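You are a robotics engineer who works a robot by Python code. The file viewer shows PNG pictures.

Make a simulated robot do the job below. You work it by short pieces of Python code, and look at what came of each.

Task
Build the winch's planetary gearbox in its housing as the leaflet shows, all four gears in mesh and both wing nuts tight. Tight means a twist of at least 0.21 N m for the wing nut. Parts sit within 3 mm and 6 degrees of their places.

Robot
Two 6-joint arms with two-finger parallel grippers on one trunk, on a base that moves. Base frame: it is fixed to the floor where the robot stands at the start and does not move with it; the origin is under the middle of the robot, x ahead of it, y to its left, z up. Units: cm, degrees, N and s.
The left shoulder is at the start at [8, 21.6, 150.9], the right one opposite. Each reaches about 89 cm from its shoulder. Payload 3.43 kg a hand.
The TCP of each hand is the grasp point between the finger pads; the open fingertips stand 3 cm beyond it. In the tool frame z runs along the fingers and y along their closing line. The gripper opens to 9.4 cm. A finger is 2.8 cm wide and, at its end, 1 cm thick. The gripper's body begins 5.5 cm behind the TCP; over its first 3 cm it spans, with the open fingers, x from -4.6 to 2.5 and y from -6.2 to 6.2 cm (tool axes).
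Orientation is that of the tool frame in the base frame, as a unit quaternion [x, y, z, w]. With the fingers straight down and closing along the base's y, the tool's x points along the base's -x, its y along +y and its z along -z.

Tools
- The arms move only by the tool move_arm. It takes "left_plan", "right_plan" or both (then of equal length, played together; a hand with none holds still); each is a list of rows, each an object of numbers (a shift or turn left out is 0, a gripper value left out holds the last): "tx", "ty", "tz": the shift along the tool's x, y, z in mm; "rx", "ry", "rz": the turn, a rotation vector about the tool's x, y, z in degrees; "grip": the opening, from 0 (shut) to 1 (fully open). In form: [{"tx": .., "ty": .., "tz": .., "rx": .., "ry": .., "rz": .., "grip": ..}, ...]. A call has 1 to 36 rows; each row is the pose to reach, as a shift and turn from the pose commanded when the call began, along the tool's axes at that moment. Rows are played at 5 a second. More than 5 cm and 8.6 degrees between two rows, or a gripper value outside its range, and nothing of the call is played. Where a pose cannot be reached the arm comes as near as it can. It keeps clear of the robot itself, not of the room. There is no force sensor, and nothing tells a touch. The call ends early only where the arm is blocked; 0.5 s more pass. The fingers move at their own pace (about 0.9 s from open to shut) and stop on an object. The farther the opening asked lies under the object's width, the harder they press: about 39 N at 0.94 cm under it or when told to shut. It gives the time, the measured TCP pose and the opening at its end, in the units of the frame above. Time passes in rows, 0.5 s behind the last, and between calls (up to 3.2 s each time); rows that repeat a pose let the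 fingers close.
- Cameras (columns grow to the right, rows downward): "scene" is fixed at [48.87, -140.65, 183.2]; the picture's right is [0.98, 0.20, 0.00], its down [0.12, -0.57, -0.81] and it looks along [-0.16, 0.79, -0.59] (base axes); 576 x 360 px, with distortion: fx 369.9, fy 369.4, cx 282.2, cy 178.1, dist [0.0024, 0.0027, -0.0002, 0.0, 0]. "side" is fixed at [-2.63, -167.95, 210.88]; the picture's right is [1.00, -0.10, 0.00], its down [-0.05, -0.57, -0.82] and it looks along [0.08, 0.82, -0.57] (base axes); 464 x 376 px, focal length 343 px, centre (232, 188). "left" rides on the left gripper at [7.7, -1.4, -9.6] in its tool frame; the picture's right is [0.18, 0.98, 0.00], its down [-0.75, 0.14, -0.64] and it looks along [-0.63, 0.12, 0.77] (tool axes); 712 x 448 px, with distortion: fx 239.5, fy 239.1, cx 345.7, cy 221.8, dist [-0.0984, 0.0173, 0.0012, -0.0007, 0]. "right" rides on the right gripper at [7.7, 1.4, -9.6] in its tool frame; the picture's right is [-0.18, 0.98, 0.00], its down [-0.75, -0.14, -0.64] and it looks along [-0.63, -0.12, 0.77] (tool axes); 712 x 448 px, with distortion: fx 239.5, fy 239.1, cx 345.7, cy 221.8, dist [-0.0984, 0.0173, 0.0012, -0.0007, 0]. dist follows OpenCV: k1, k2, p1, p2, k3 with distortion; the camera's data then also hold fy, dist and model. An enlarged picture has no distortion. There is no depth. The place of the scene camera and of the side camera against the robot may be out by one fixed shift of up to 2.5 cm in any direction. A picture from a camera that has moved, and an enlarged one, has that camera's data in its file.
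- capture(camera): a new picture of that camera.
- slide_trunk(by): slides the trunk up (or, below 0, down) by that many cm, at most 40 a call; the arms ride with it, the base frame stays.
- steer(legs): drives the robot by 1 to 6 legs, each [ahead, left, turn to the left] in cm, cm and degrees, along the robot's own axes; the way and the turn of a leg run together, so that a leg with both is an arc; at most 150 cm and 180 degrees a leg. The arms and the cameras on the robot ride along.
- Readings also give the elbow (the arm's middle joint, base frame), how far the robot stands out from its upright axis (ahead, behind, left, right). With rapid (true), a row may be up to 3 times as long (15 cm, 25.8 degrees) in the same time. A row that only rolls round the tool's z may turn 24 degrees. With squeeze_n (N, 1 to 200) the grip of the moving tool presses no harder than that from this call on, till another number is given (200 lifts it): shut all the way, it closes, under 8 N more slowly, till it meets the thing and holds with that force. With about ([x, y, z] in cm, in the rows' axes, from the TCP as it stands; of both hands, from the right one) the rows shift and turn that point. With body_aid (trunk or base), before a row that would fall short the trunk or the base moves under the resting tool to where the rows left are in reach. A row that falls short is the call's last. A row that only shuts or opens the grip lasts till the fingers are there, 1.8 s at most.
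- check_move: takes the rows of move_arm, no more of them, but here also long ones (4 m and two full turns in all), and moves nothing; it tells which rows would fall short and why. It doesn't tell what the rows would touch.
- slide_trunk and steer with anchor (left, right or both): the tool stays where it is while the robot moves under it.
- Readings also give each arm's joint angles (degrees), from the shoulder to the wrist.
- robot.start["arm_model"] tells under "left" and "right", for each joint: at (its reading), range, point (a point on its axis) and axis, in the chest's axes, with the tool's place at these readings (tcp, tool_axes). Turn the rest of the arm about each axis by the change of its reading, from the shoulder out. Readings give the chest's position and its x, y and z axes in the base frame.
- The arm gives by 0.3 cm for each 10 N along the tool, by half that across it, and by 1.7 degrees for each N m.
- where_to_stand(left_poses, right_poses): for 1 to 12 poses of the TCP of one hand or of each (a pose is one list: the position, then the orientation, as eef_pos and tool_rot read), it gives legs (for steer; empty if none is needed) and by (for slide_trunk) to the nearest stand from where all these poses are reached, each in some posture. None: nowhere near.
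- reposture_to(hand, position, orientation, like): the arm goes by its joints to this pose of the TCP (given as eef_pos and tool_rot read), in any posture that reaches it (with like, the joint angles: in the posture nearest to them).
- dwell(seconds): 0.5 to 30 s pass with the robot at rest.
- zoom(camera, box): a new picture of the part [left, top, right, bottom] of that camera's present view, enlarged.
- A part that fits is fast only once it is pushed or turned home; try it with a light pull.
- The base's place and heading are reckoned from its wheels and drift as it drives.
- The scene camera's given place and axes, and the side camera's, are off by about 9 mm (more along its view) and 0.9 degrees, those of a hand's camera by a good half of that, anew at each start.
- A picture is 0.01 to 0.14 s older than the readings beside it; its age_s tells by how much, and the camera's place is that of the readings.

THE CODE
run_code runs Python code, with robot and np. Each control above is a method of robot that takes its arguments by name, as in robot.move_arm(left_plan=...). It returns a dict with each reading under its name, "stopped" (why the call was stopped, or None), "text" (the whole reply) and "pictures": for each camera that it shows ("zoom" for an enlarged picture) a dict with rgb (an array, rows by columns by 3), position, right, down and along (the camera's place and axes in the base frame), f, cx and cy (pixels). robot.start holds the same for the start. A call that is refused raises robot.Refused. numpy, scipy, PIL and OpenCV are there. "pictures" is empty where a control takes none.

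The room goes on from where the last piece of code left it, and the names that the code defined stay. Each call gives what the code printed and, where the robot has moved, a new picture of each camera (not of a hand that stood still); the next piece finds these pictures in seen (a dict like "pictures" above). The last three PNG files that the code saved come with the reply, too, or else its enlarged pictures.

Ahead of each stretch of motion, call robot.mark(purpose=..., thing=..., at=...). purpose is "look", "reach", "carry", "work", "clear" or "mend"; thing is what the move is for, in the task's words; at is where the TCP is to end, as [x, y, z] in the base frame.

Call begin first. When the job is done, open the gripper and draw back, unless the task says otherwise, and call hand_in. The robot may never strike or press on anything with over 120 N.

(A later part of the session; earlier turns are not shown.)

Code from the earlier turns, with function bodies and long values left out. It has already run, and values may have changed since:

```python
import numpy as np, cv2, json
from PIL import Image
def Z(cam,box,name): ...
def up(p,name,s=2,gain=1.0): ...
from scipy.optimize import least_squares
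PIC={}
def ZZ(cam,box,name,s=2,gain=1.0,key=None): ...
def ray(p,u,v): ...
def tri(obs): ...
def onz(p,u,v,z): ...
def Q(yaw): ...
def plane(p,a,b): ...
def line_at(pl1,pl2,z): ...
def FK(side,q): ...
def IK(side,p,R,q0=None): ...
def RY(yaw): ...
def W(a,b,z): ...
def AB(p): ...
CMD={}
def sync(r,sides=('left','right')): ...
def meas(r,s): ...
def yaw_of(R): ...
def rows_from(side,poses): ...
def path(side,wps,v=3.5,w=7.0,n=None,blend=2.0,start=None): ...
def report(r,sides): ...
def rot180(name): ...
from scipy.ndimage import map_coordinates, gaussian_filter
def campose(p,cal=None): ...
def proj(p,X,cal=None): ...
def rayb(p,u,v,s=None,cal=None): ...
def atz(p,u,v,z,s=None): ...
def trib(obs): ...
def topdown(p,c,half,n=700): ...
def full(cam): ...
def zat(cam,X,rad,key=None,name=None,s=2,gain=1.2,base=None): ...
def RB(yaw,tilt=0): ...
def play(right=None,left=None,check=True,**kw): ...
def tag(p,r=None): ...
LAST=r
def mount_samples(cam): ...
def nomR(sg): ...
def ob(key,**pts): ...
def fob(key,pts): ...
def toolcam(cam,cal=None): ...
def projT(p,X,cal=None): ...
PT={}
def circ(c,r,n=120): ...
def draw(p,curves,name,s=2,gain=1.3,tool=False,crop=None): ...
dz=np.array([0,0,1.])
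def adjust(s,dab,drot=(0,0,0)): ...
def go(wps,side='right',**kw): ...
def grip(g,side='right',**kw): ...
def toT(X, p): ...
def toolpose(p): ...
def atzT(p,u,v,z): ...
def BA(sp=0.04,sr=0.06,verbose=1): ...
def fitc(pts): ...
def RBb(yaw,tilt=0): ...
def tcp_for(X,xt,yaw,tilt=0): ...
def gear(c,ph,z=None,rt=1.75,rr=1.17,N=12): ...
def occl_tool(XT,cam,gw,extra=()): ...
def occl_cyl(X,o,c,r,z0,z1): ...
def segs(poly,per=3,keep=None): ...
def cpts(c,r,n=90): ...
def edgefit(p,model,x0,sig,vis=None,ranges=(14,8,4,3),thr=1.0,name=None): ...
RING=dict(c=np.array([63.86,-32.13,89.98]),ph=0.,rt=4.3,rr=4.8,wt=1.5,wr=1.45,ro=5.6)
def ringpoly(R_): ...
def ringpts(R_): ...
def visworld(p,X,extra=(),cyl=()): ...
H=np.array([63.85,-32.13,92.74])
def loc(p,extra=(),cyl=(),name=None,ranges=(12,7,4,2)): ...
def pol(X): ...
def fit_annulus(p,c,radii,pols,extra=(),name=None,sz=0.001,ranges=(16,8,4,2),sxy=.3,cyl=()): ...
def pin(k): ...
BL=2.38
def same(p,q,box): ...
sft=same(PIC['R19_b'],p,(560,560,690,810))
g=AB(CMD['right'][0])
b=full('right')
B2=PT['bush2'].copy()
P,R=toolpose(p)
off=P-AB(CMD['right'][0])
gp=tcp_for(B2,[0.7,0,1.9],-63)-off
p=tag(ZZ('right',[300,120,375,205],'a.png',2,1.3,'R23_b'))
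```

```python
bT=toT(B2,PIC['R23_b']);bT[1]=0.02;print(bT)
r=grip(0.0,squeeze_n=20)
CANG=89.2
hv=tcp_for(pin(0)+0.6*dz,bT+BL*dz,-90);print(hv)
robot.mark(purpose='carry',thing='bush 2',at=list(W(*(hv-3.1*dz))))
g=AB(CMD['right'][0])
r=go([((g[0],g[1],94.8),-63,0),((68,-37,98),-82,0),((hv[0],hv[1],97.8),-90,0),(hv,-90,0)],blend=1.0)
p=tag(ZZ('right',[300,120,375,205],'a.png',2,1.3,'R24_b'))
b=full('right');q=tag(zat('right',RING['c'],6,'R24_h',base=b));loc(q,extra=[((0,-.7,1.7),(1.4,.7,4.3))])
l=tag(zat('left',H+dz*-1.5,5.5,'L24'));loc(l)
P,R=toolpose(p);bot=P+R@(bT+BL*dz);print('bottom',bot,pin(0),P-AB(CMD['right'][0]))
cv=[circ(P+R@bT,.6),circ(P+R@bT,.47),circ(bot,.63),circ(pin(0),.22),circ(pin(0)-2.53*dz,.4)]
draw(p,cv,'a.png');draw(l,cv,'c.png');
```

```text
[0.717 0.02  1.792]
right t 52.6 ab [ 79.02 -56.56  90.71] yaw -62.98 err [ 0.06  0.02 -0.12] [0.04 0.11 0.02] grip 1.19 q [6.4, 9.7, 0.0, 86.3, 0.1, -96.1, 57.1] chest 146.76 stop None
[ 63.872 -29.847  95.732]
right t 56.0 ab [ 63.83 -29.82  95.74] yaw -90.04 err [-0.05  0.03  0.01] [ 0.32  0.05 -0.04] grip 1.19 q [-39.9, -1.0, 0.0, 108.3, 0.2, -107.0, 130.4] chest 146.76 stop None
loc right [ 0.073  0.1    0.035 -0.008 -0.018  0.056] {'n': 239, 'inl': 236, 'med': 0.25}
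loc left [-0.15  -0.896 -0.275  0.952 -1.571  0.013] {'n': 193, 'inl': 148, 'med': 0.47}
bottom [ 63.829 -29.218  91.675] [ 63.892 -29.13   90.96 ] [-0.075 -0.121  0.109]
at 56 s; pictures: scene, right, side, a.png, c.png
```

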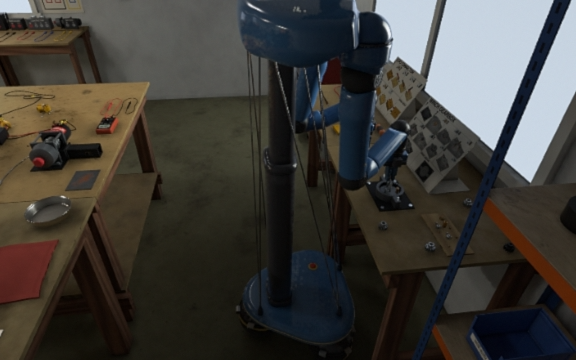

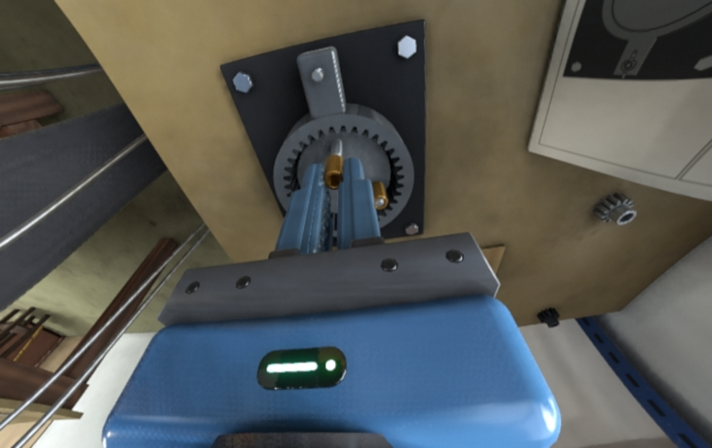

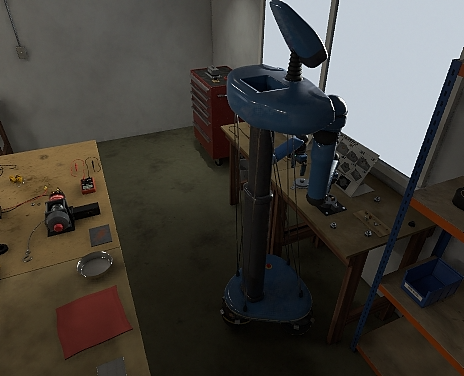

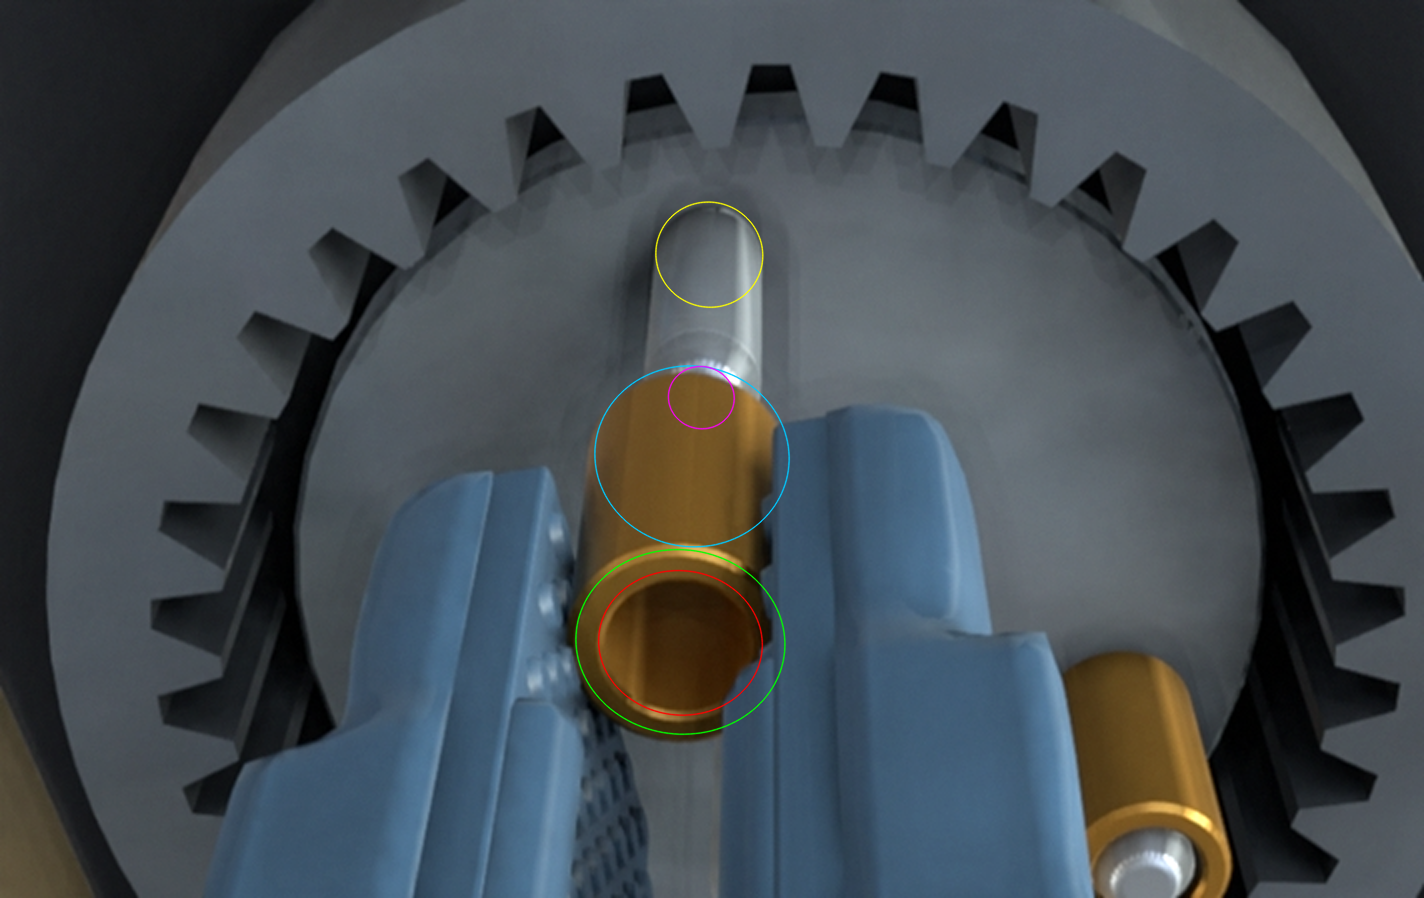

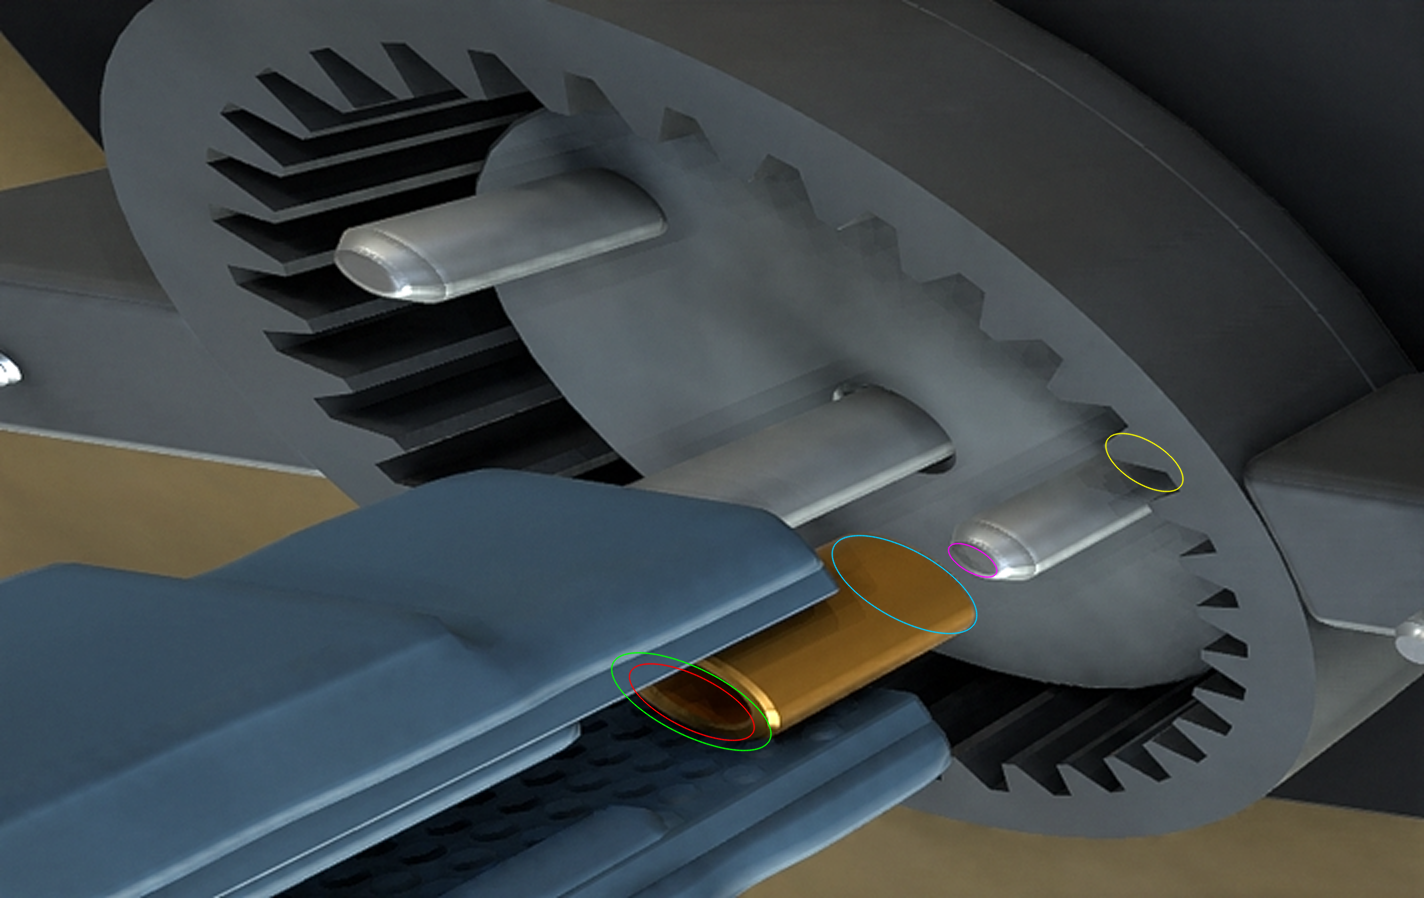

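```python
import inspect
_ls=least_squares
def edgefit(p,model,x0,sig,vis=None,ranges=(14,8,4,3),thr=1.0,name=None):
    G=gaussian_filter(p['rgb'].astype(np.float32).mean(2),0.9);G=np.log(G+12)*60;Hh,Ww=G.shape;x0=np.array(x0,float);x=x0.copy();sig=np.array(sig,float)
    for rg in ranges:
        uv,uv2,pol_=model(x);t=uv2-uv;t/=np.linalg.norm(t,axis=1)[:,None];n=np.stack([t[:,1],-t[:,0]],1)
        ok=(uv[:,0]>rg)&(uv[:,0]<Ww-rg-1)&(uv[:,1]>rg)&(uv[:,1]<Hh-rg-1)
        if vis is not None: ok&=vis(x)
        s=np.arange(-rg-.5,rg+.51,.25);pr=0
        for k in (-1,0,1):
            Qq=uv[:,None]+s[None,:,None]*n[:,None]+k*t[:,None];pr=pr+map_coordinates(G,[Qq[...,1],Qq[...,0]],order=1,mode='nearest')/3
        g=(pr[:,4:]-pr[:,:-4]);sc=s[2:-2];g=np.where(pol_[:,None]==0,np.abs(g),g*pol_[:,None])
        j=(g*np.exp(-.5*(sc/rg)**2)).argmax(1);gm=g[np.arange(len(j)),j];ok&=(gm>thr)&(j>0)&(j<len(sc)-1)
        tgt=uv+sc[j][:,None]*n;fs=max(.6,rg/6)
        def f(y):
            e=((model(y)[0]-tgt)*n).sum(1)[ok];return np.r_[np.sign(e)*fs*np.sqrt(np.log1p((e/fs)**2)),(y-x0)/sig]
        so=least_squares(f,x,x_scale=sig);x=so.x
    e=((model(x)[0]-tgt)*n).sum(1)[ok]
    if name:
        im=cv2.resize(np.clip(p['rgb']*1.4,0,255).astype(np.uint8),None,fx=2,fy=2,interpolation=cv2.INTER_CUBIC)
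        for q_,o_ in zip(model(x)[0],ok): cv2.circle(im,tuple(np.round((q_*2+.5)*16).astype(int).tolist()),24,(0,255,0) if o_ else (255,0,0),-1,cv2.LINE_AA,4)
        Image.fromarray(im).save(name)
    return x,dict(n=int(ok.sum()),inl=int((np.abs(e)<1).sum()),med=round(float(np.median(np.abs(e))),2))
loc(q,extra=[((0,-.7,1.7),(1.4,.7,4.3))]);loc(l,ranges=(16,12,7,4,2))
P,R=toolpose(p);bot=P+R@(bT+BL*dz);d=pin(0)-bot;print(d)
assert np.hypot(d[0],d[1])<0.2
g=AB(CMD['right'][0])+np.array([d[0],d[1],0])*0.8
r=go([(g-0.3*dz,-90,0),(g-(bot[2]-88.43-0.05)*dz,-90,0)],v=0.7,blend=0.2)
p=tag(ZZ('right',[300,120,375,205],'a.png',2,1.3,'R25_b'))
sft=same(PIC['R24_b'],p,(580,520,720,740));print('slip px',sft)
if abs(sft[1])<8 and abs(LAST['right_eef_pos'][2]-CMD['right'][0][2])<0.3:
    robot.mark(purpose='clear',thing='bush 2',at=list(CMD['right'][0]))
    r=grip(0.18)
    p=tag(ZZ('right',[300,120,375,205],'a.png',2,1.3,'R26_b'))
```

```text
loc right [ 0.08   0.098  0.034 -0.003 -0.01   0.026] {'n': 239, 'inl': 234, 'med': 0.25}
loc left [-0.044 -0.077  0.243 -0.025 -0.051 -0.016] {'n': 321, 'inl': 292, 'med': 0.26}
[ 0.061  0.088 -0.714]
right t 57.7 ab [ 64.   -29.89  92.66] yaw -89.88 err [ 0.08 -0.12  0.12] [0.32 0.05 0.12] grip 1.19 q [-39.8, -1.4, 0.0, 103.1, 0.2, -101.4, 130.2] chest 146.76 stop None
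slip px (np.int64(-7), np.int64(3), 0.8)
right t 58.5 ab [ 64.01 -29.89  92.64] yaw -89.88 err [ 0.09 -0.11  0.1 ] [0.32 0.05 0.12] grip 1.68 q [-39.8, -1.4, 0.0, 103.0, 0.2, -101.3, 130.2] chest 146.76 stop None
at 59 s; pictures: scene, right, side, a.png
```

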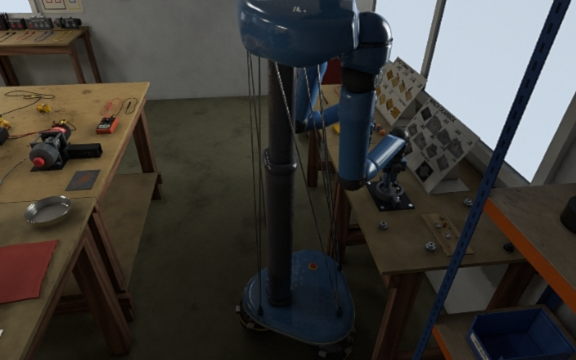

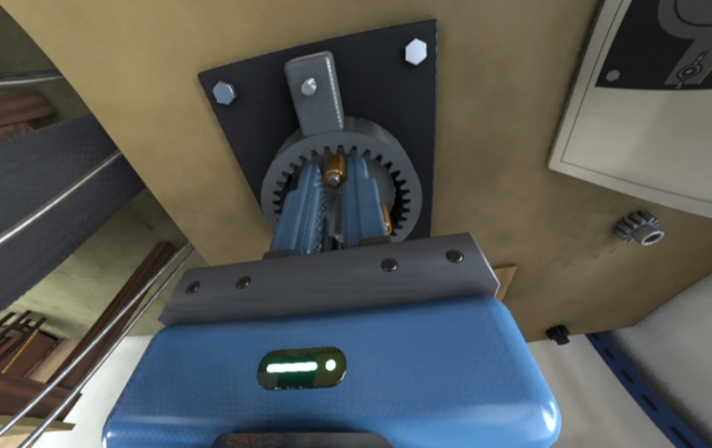

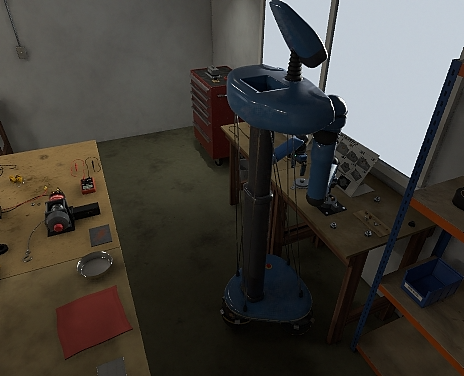

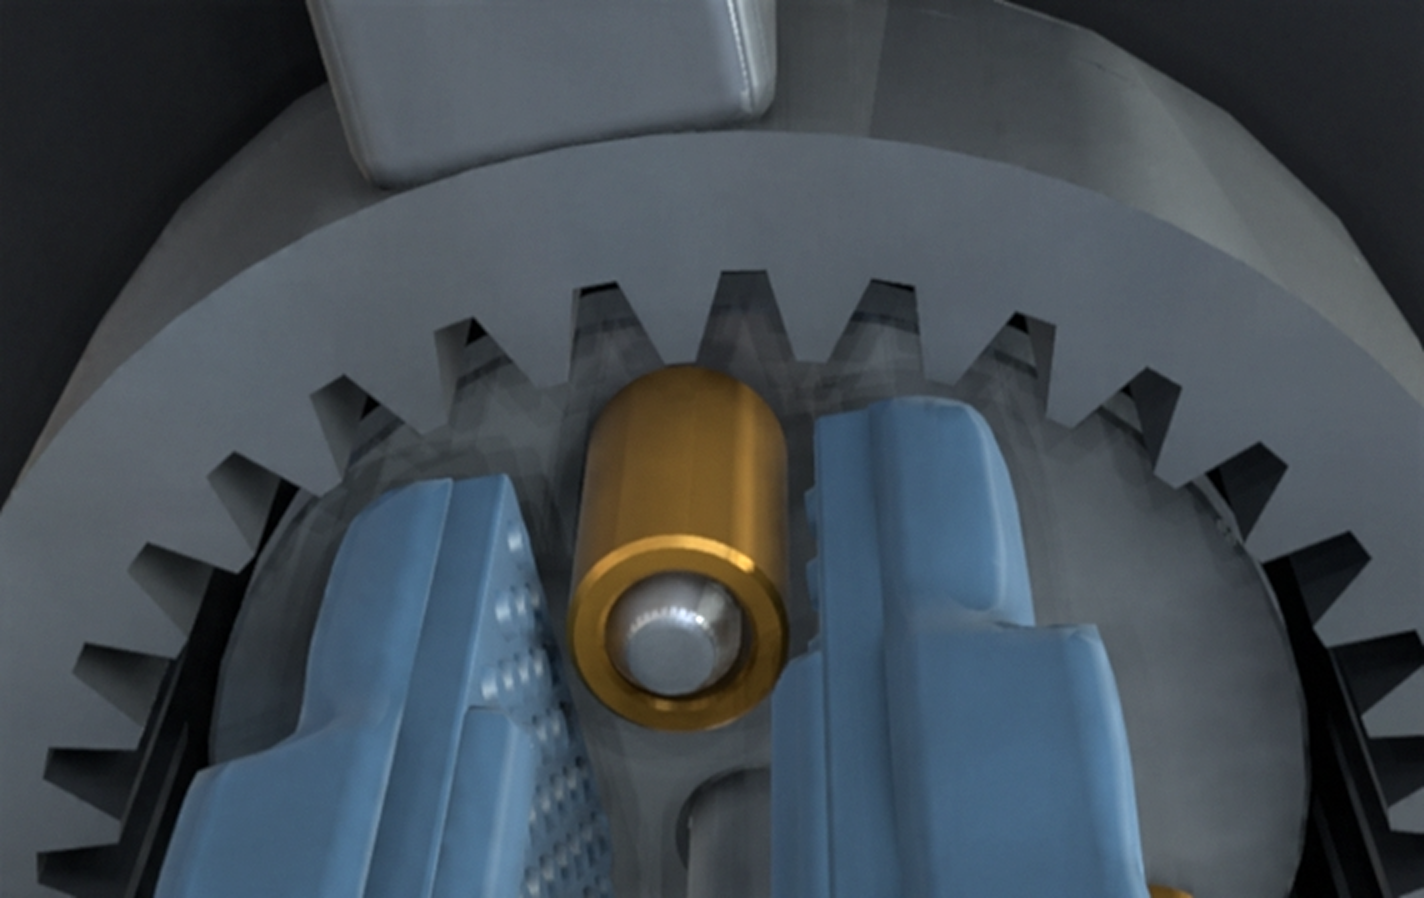

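```python
g=AB(CMD['right'][0])
B1=PT['bush1b'].copy()
gp=tcp_for(B1,[0.7,0,1.9],-15);print(gp)
robot.mark(purpose='reach',thing='bush 3',at=list(W(*gp)))
r=go([((g[0],g[1],97.2),-90,0.18),((71,-42,97),-55,0.24),(gp+3.2*dz,-15,0.24)],blend=0.8)
b=full('right')
p=tag(zat('right',B1+[-0.6,0,-0.5],3.3,'R27_b',base=b))
draw(p,[circ(B1,.6),circ(PT['nut1'],.55)],'a.png')
tag(zat('left',H+dz*-2.5,5.5,'L27','c.png'));
```

```text
[ 78.351 -54.135  90.77 ]
right t 62.4 ab [ 78.3  -54.14  93.94] yaw -15.29 err [-0.05 -0.   -0.03] [ 0.34  0.01 -0.29] grip 2.19 q [3.1, 8.6, 0.0, 93.6, 0.3, -102.1, 12.7] chest 146.76 stop None
at 62 s; pictures: scene, right, side, a.png, c.png
```

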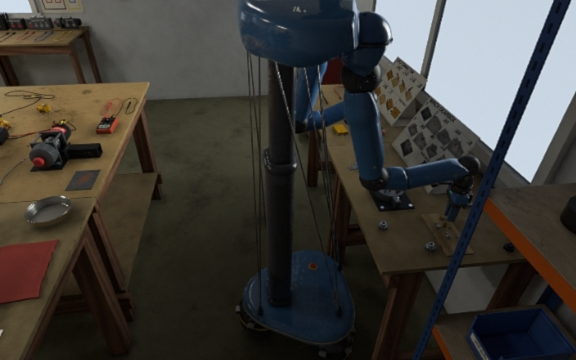

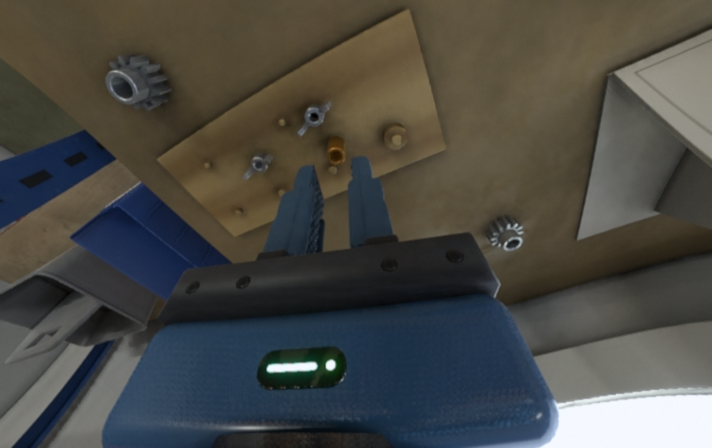

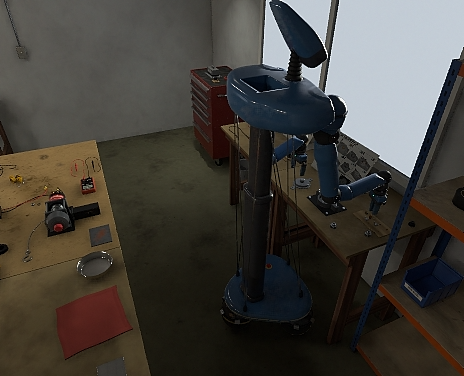

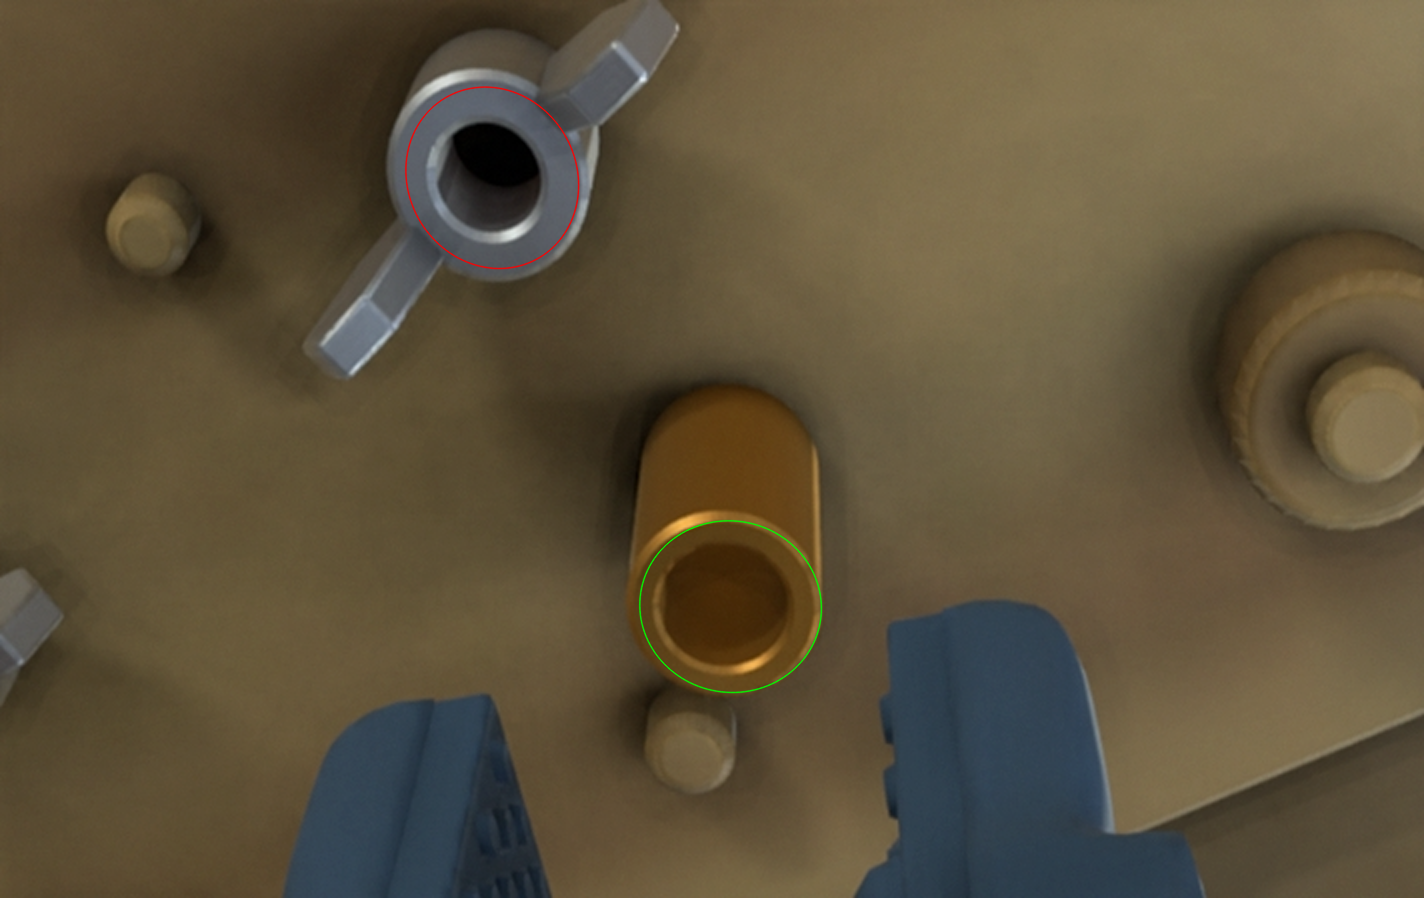

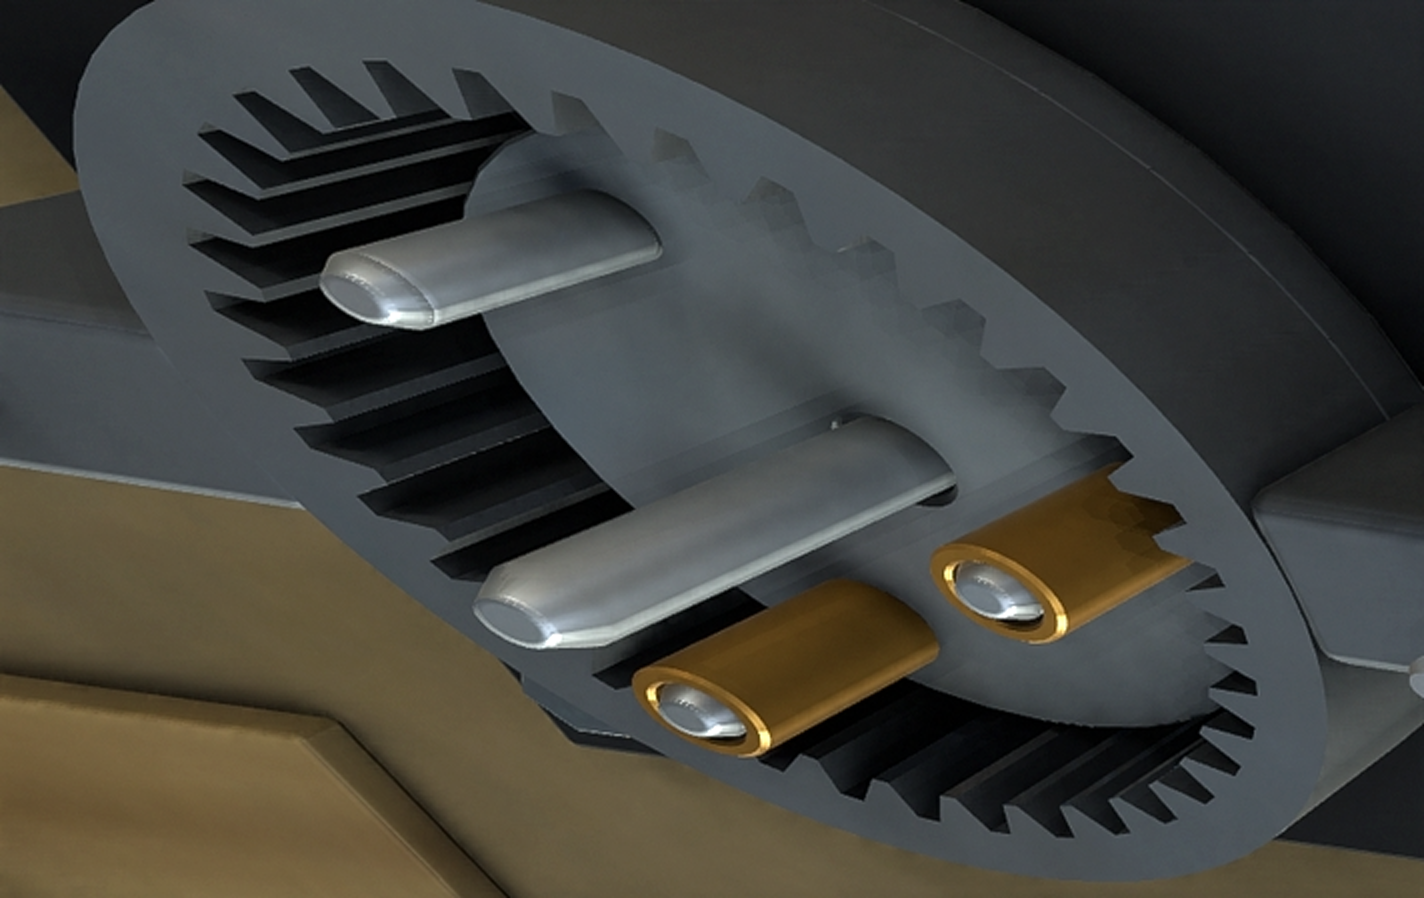

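```python
p=PIC['R27_b'];c=atz(p,724,607,B1[2]);P,R=toolpose(p);off=P-AB(CMD['right'][0]);print(c,off)
gp=tcp_for(c,[0.7,0,1.9],-15)-off*np.array([1,1,0])
r=go([(gp,-15,0.24)],v=1.3)
p=tag(ZZ('right',[300,120,375,205],'b.png',2,1.3,'R28_b'))
sft=same(PIC['R23_b'],p,(575,500,815,750));print(sft);assert abs(sft[0])<25 and abs(sft[1])<25 and sft[2]>0.6
zT=0.5*(toT(B1,p)[2]+AB(np.array(LAST['right_eef_pos']))[2]-B1[2])
bT=atzT(p,693+2*sft[0],642+2*sft[1],zT);print(bT);bT[1]=0.02
r=grip(0.0,squeeze_n=20)
hv=tcp_for(pin(1)+0.6*dz,bT+BL*dz,30);print(hv)
robot.mark(purpose='carry',thing='bush 3',at=list(W(*(hv-3.1*dz))))
g=AB(CMD['right'][0])
r=go([((g[0],g[1],94.8),-15,0),((66.5,-41,97.6),18,0),((hv[0],hv[1],97.2),30,0),(hv,30,0)],blend=1.0)
p=tag(ZZ('right',[300,120,375,205],'a.png',2,1.3,'R29_b'))
b=full('right');q=tag(zat('right',RING['c'],6,'R29_h',base=b));loc(q,extra=[((0,-.7,1.7),(1.4,.7,4.3))])
l=tag(zat('left',H+dz*-1.5,5.5,'L29'));loc(l,ranges=(16,12,7,4,2))
P,R=toolpose(p);bot=P+R@(bT+BL*dz);print('bottom',bot,pin(1),P-AB(CMD['right'][0]))
cv=[circ(P+R@bT,.6),circ(P+R@bT,.47),circ(bot,.63),circ(pin(1),.22),circ(pin(1)-2.53*dz,.4)]
draw(p,cv,'a.png');draw(l,cv,'c.png');
```

```text
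[ 77.65  -53.987  88.87 ] [ 0.035 -0.12  -0.099]
right t 63.6 ab [ 78.29 -54.1   90.8 ] yaw -15.29 err [-0.   -0.05  0.03] [ 0.23  0.01 -0.29] grip 2.19 q [3.0, 8.3, 0.0, 88.2, 0.2, -96.5, 12.8] chest 146.76 stop None
(np.int64(-11), np.int64(6), 0.87)
[ 0.599 -0.063  1.902]
right t 64.8 ab [ 78.31 -54.08  90.82] yaw -14.95 err [ 0.01 -0.03  0.05] [0.23 0.12 0.05] grip 1.2 q [3.0, 8.4, 0.0, 88.1, 0.2, -96.5, 12.6] chest 146.76 stop None
[ 61.76  -33.311  95.842]
right t 67.9 ab [ 61.77 -33.45  95.75] yaw 29.84 err [ 0.01 -0.14 -0.09] [ 0.41 -0.07 -0.16] grip 1.2 q [-37.4, -7.0, 0.0, 114.7, 0.2, -107.2, 8.1] chest 146.76 stop None
loc right [-0.096  0.078  0.084  0.014 -0.002  0.04 ] {'n': 234, 'inl': 229, 'med': 0.25}
loc left [-0.04  -0.067  0.238 -0.041 -0.065 -0.015] {'n': 314, 'inl': 284, 'med': 0.26}
bottom [ 61.228 -33.589  91.64 ] [ 61.231 -33.594  90.96 ] [-0.016 -0.029  0.084]
at 68 s; pictures: scene, right, side, b.png, a.png, c.png
```

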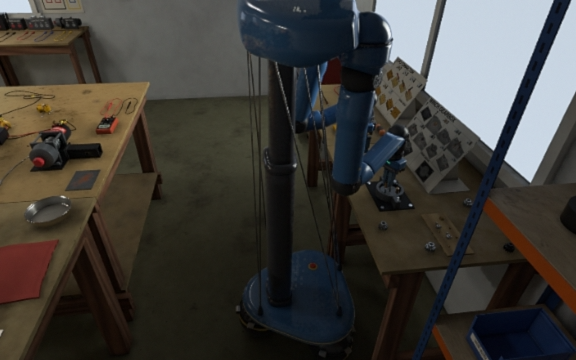

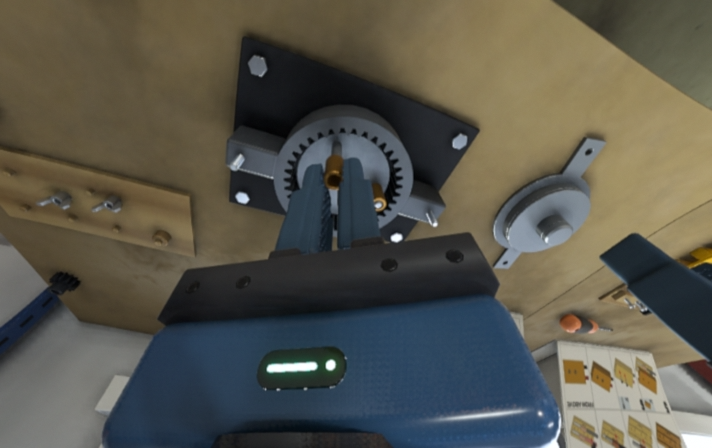

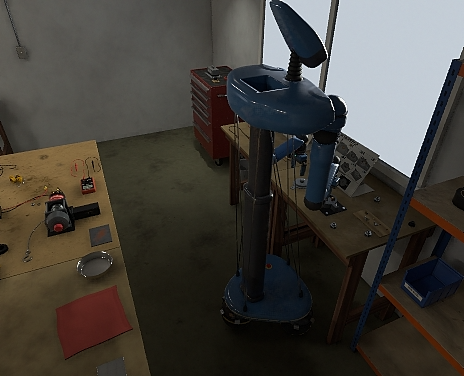

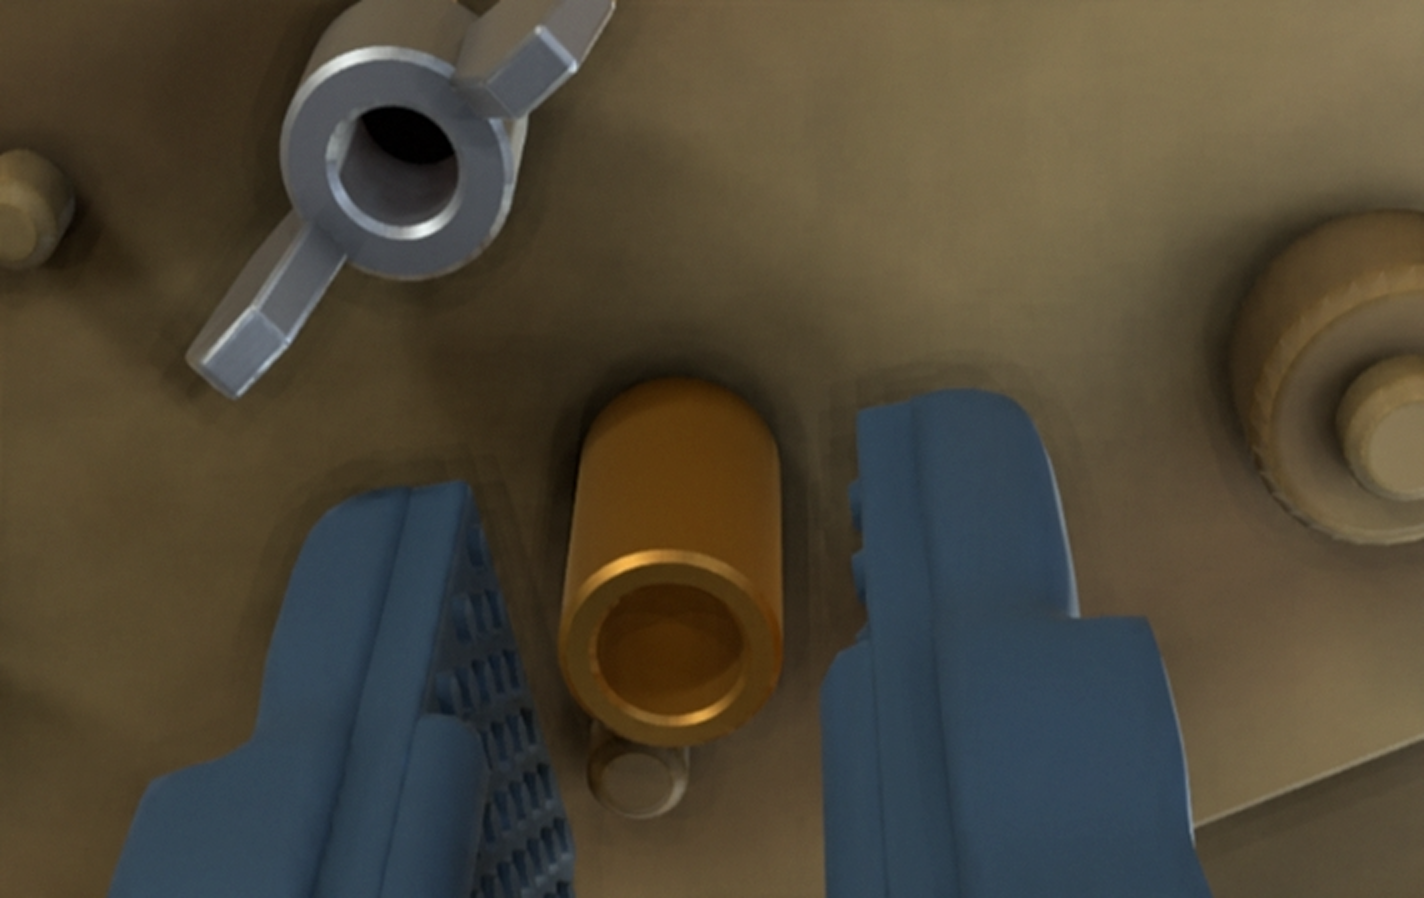

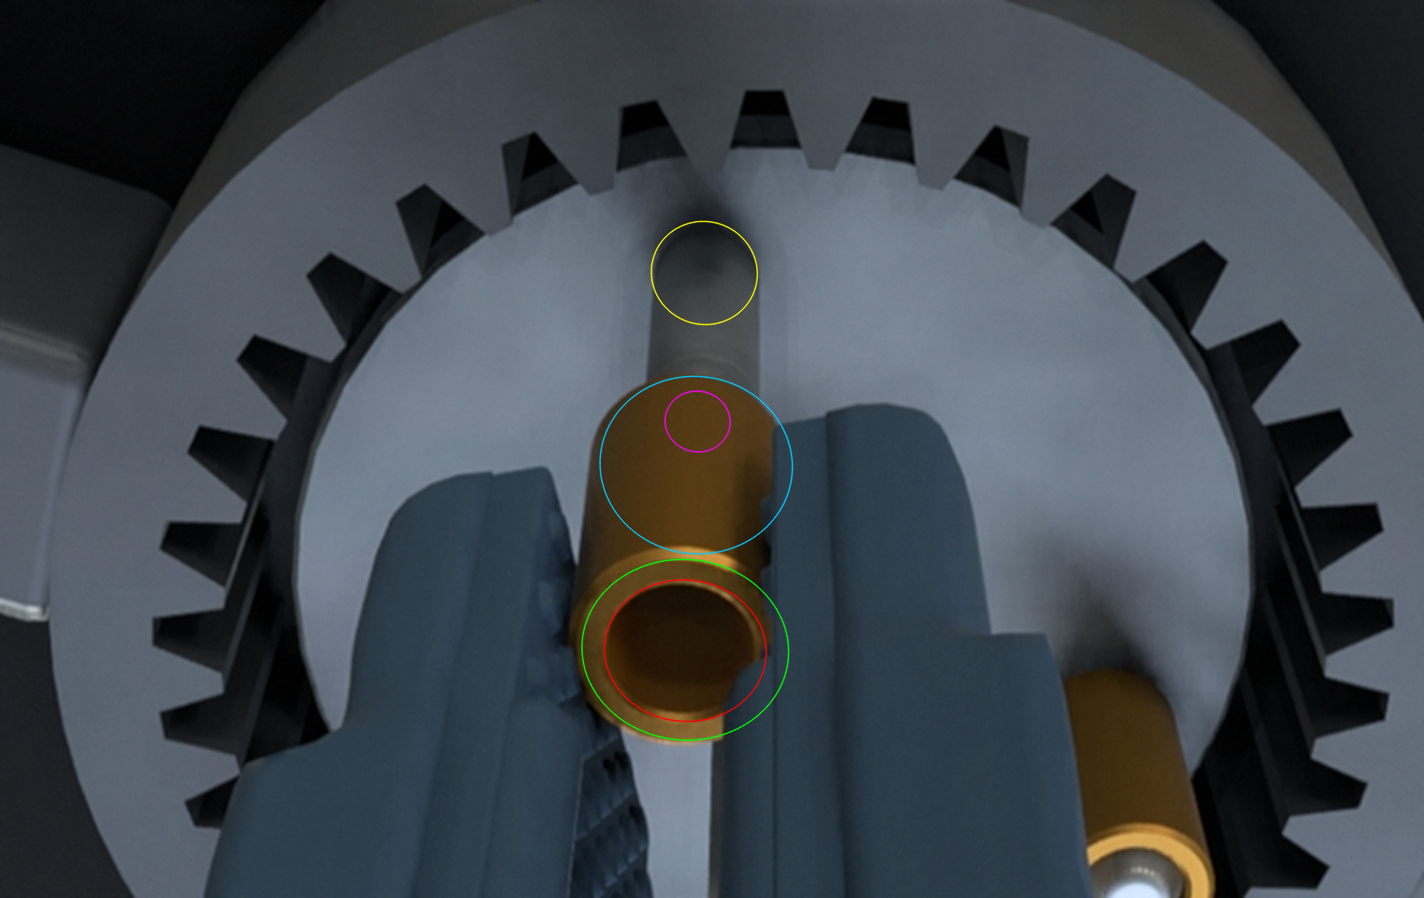

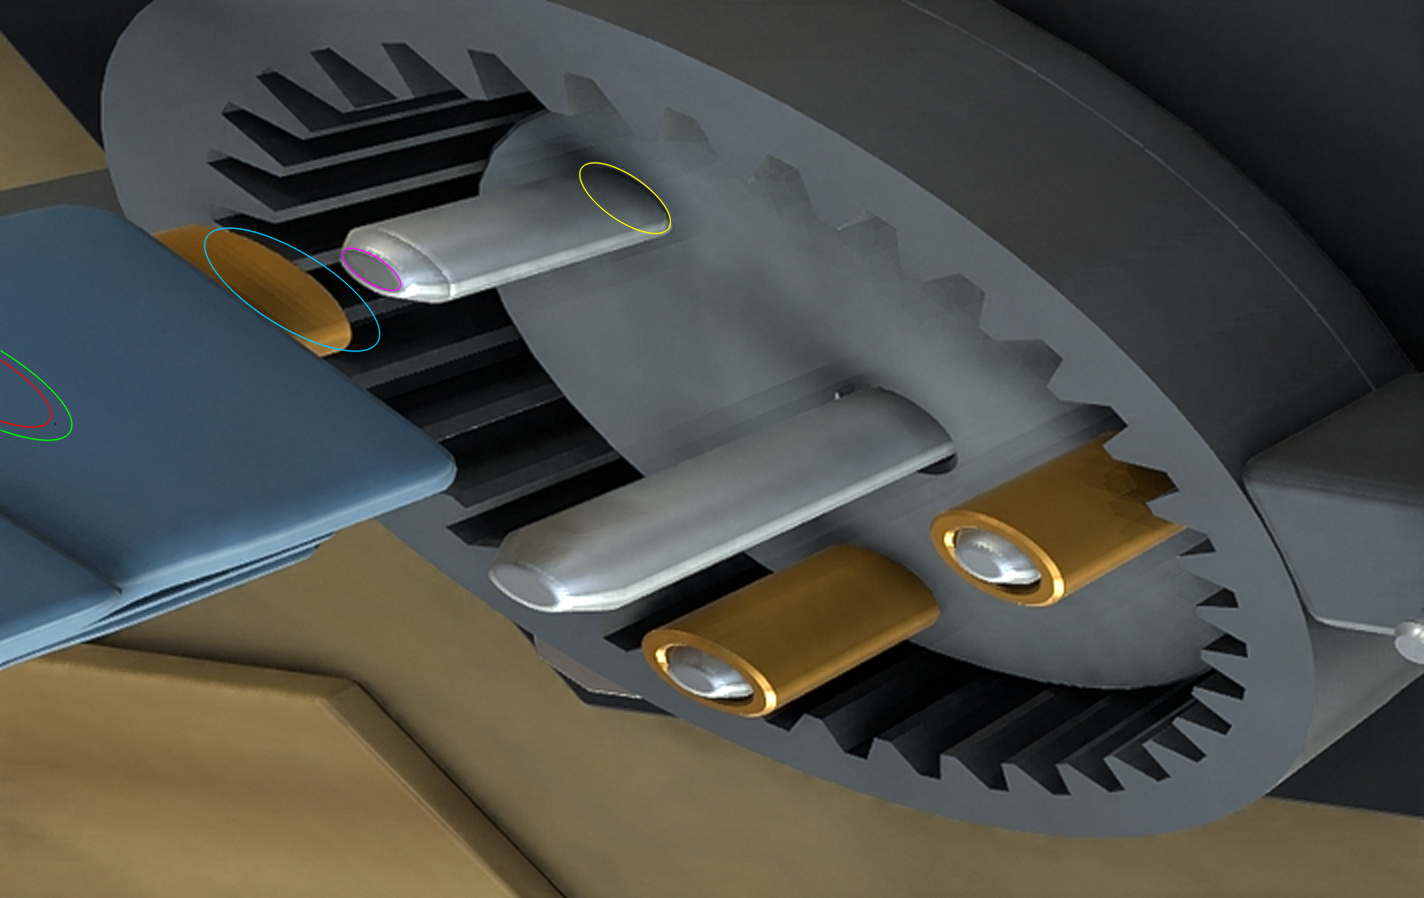

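```python
bT=atzT(p,680,649,1.78);bot=P+R@(bT+BL*dz);d=pin(1)-bot;print(bT,d,((proj(l,circ(bot,.63))+.5)*2-.5)[:,0].max())
g=AB(CMD['right'][0])+np.array([d[0],d[1],0])*0.8
r=go([(g-0.3*dz,30,0),(g-(bot[2]-88.43-0.05)*dz,30,0)],v=0.7,blend=0.2)
p=tag(ZZ('right',[300,120,375,205],'a.png',2,1.3,'R30_b'))
sft=same(PIC['R29_b'],p,(580,520,720,740));print('slip px',sft)
if abs(sft[1])<8 and abs(LAST['right_eef_pos'][2]-CMD['right'][0][2])<0.3:
    robot.mark(purpose='clear',thing='bush 3',at=list(CMD['right'][0]))
    r=grip(0.18)
    p=tag(ZZ('right',[300,120,375,205],'a.png',2,1.3,'R31_b'))
print(atz(PIC['R17_pn'],682,378,88.5))
```

```text
[0.69  0.015 1.78 ] [ 0.08   0.046 -0.802] 353.7212544413037
right t 69.5 ab [ 61.97 -33.31  92.72] yaw 29.84 err [ 0.14 -0.03  0.16] [ 0.45 -0.18 -0.16] grip 1.2 q [-37.4, -7.4, 0.0, 109.4, 0.2, -101.5, 8.1] chest 146.76 stop None
slip px (np.int64(-3), np.int64(0), 0.89)
right t 70.3 ab [ 61.99 -33.3   92.69] yaw 29.84 err [ 0.16 -0.03  0.13] [ 0.45 -0.18 -0.16] grip 1.7 q [-37.4, -7.4, 0.0, 109.3, 0.2, -101.5, 8.1] chest 146.76 stop None
[ 67.238 -64.011  88.5  ]
at 70 s; pictures: scene, right, side, a.png
```

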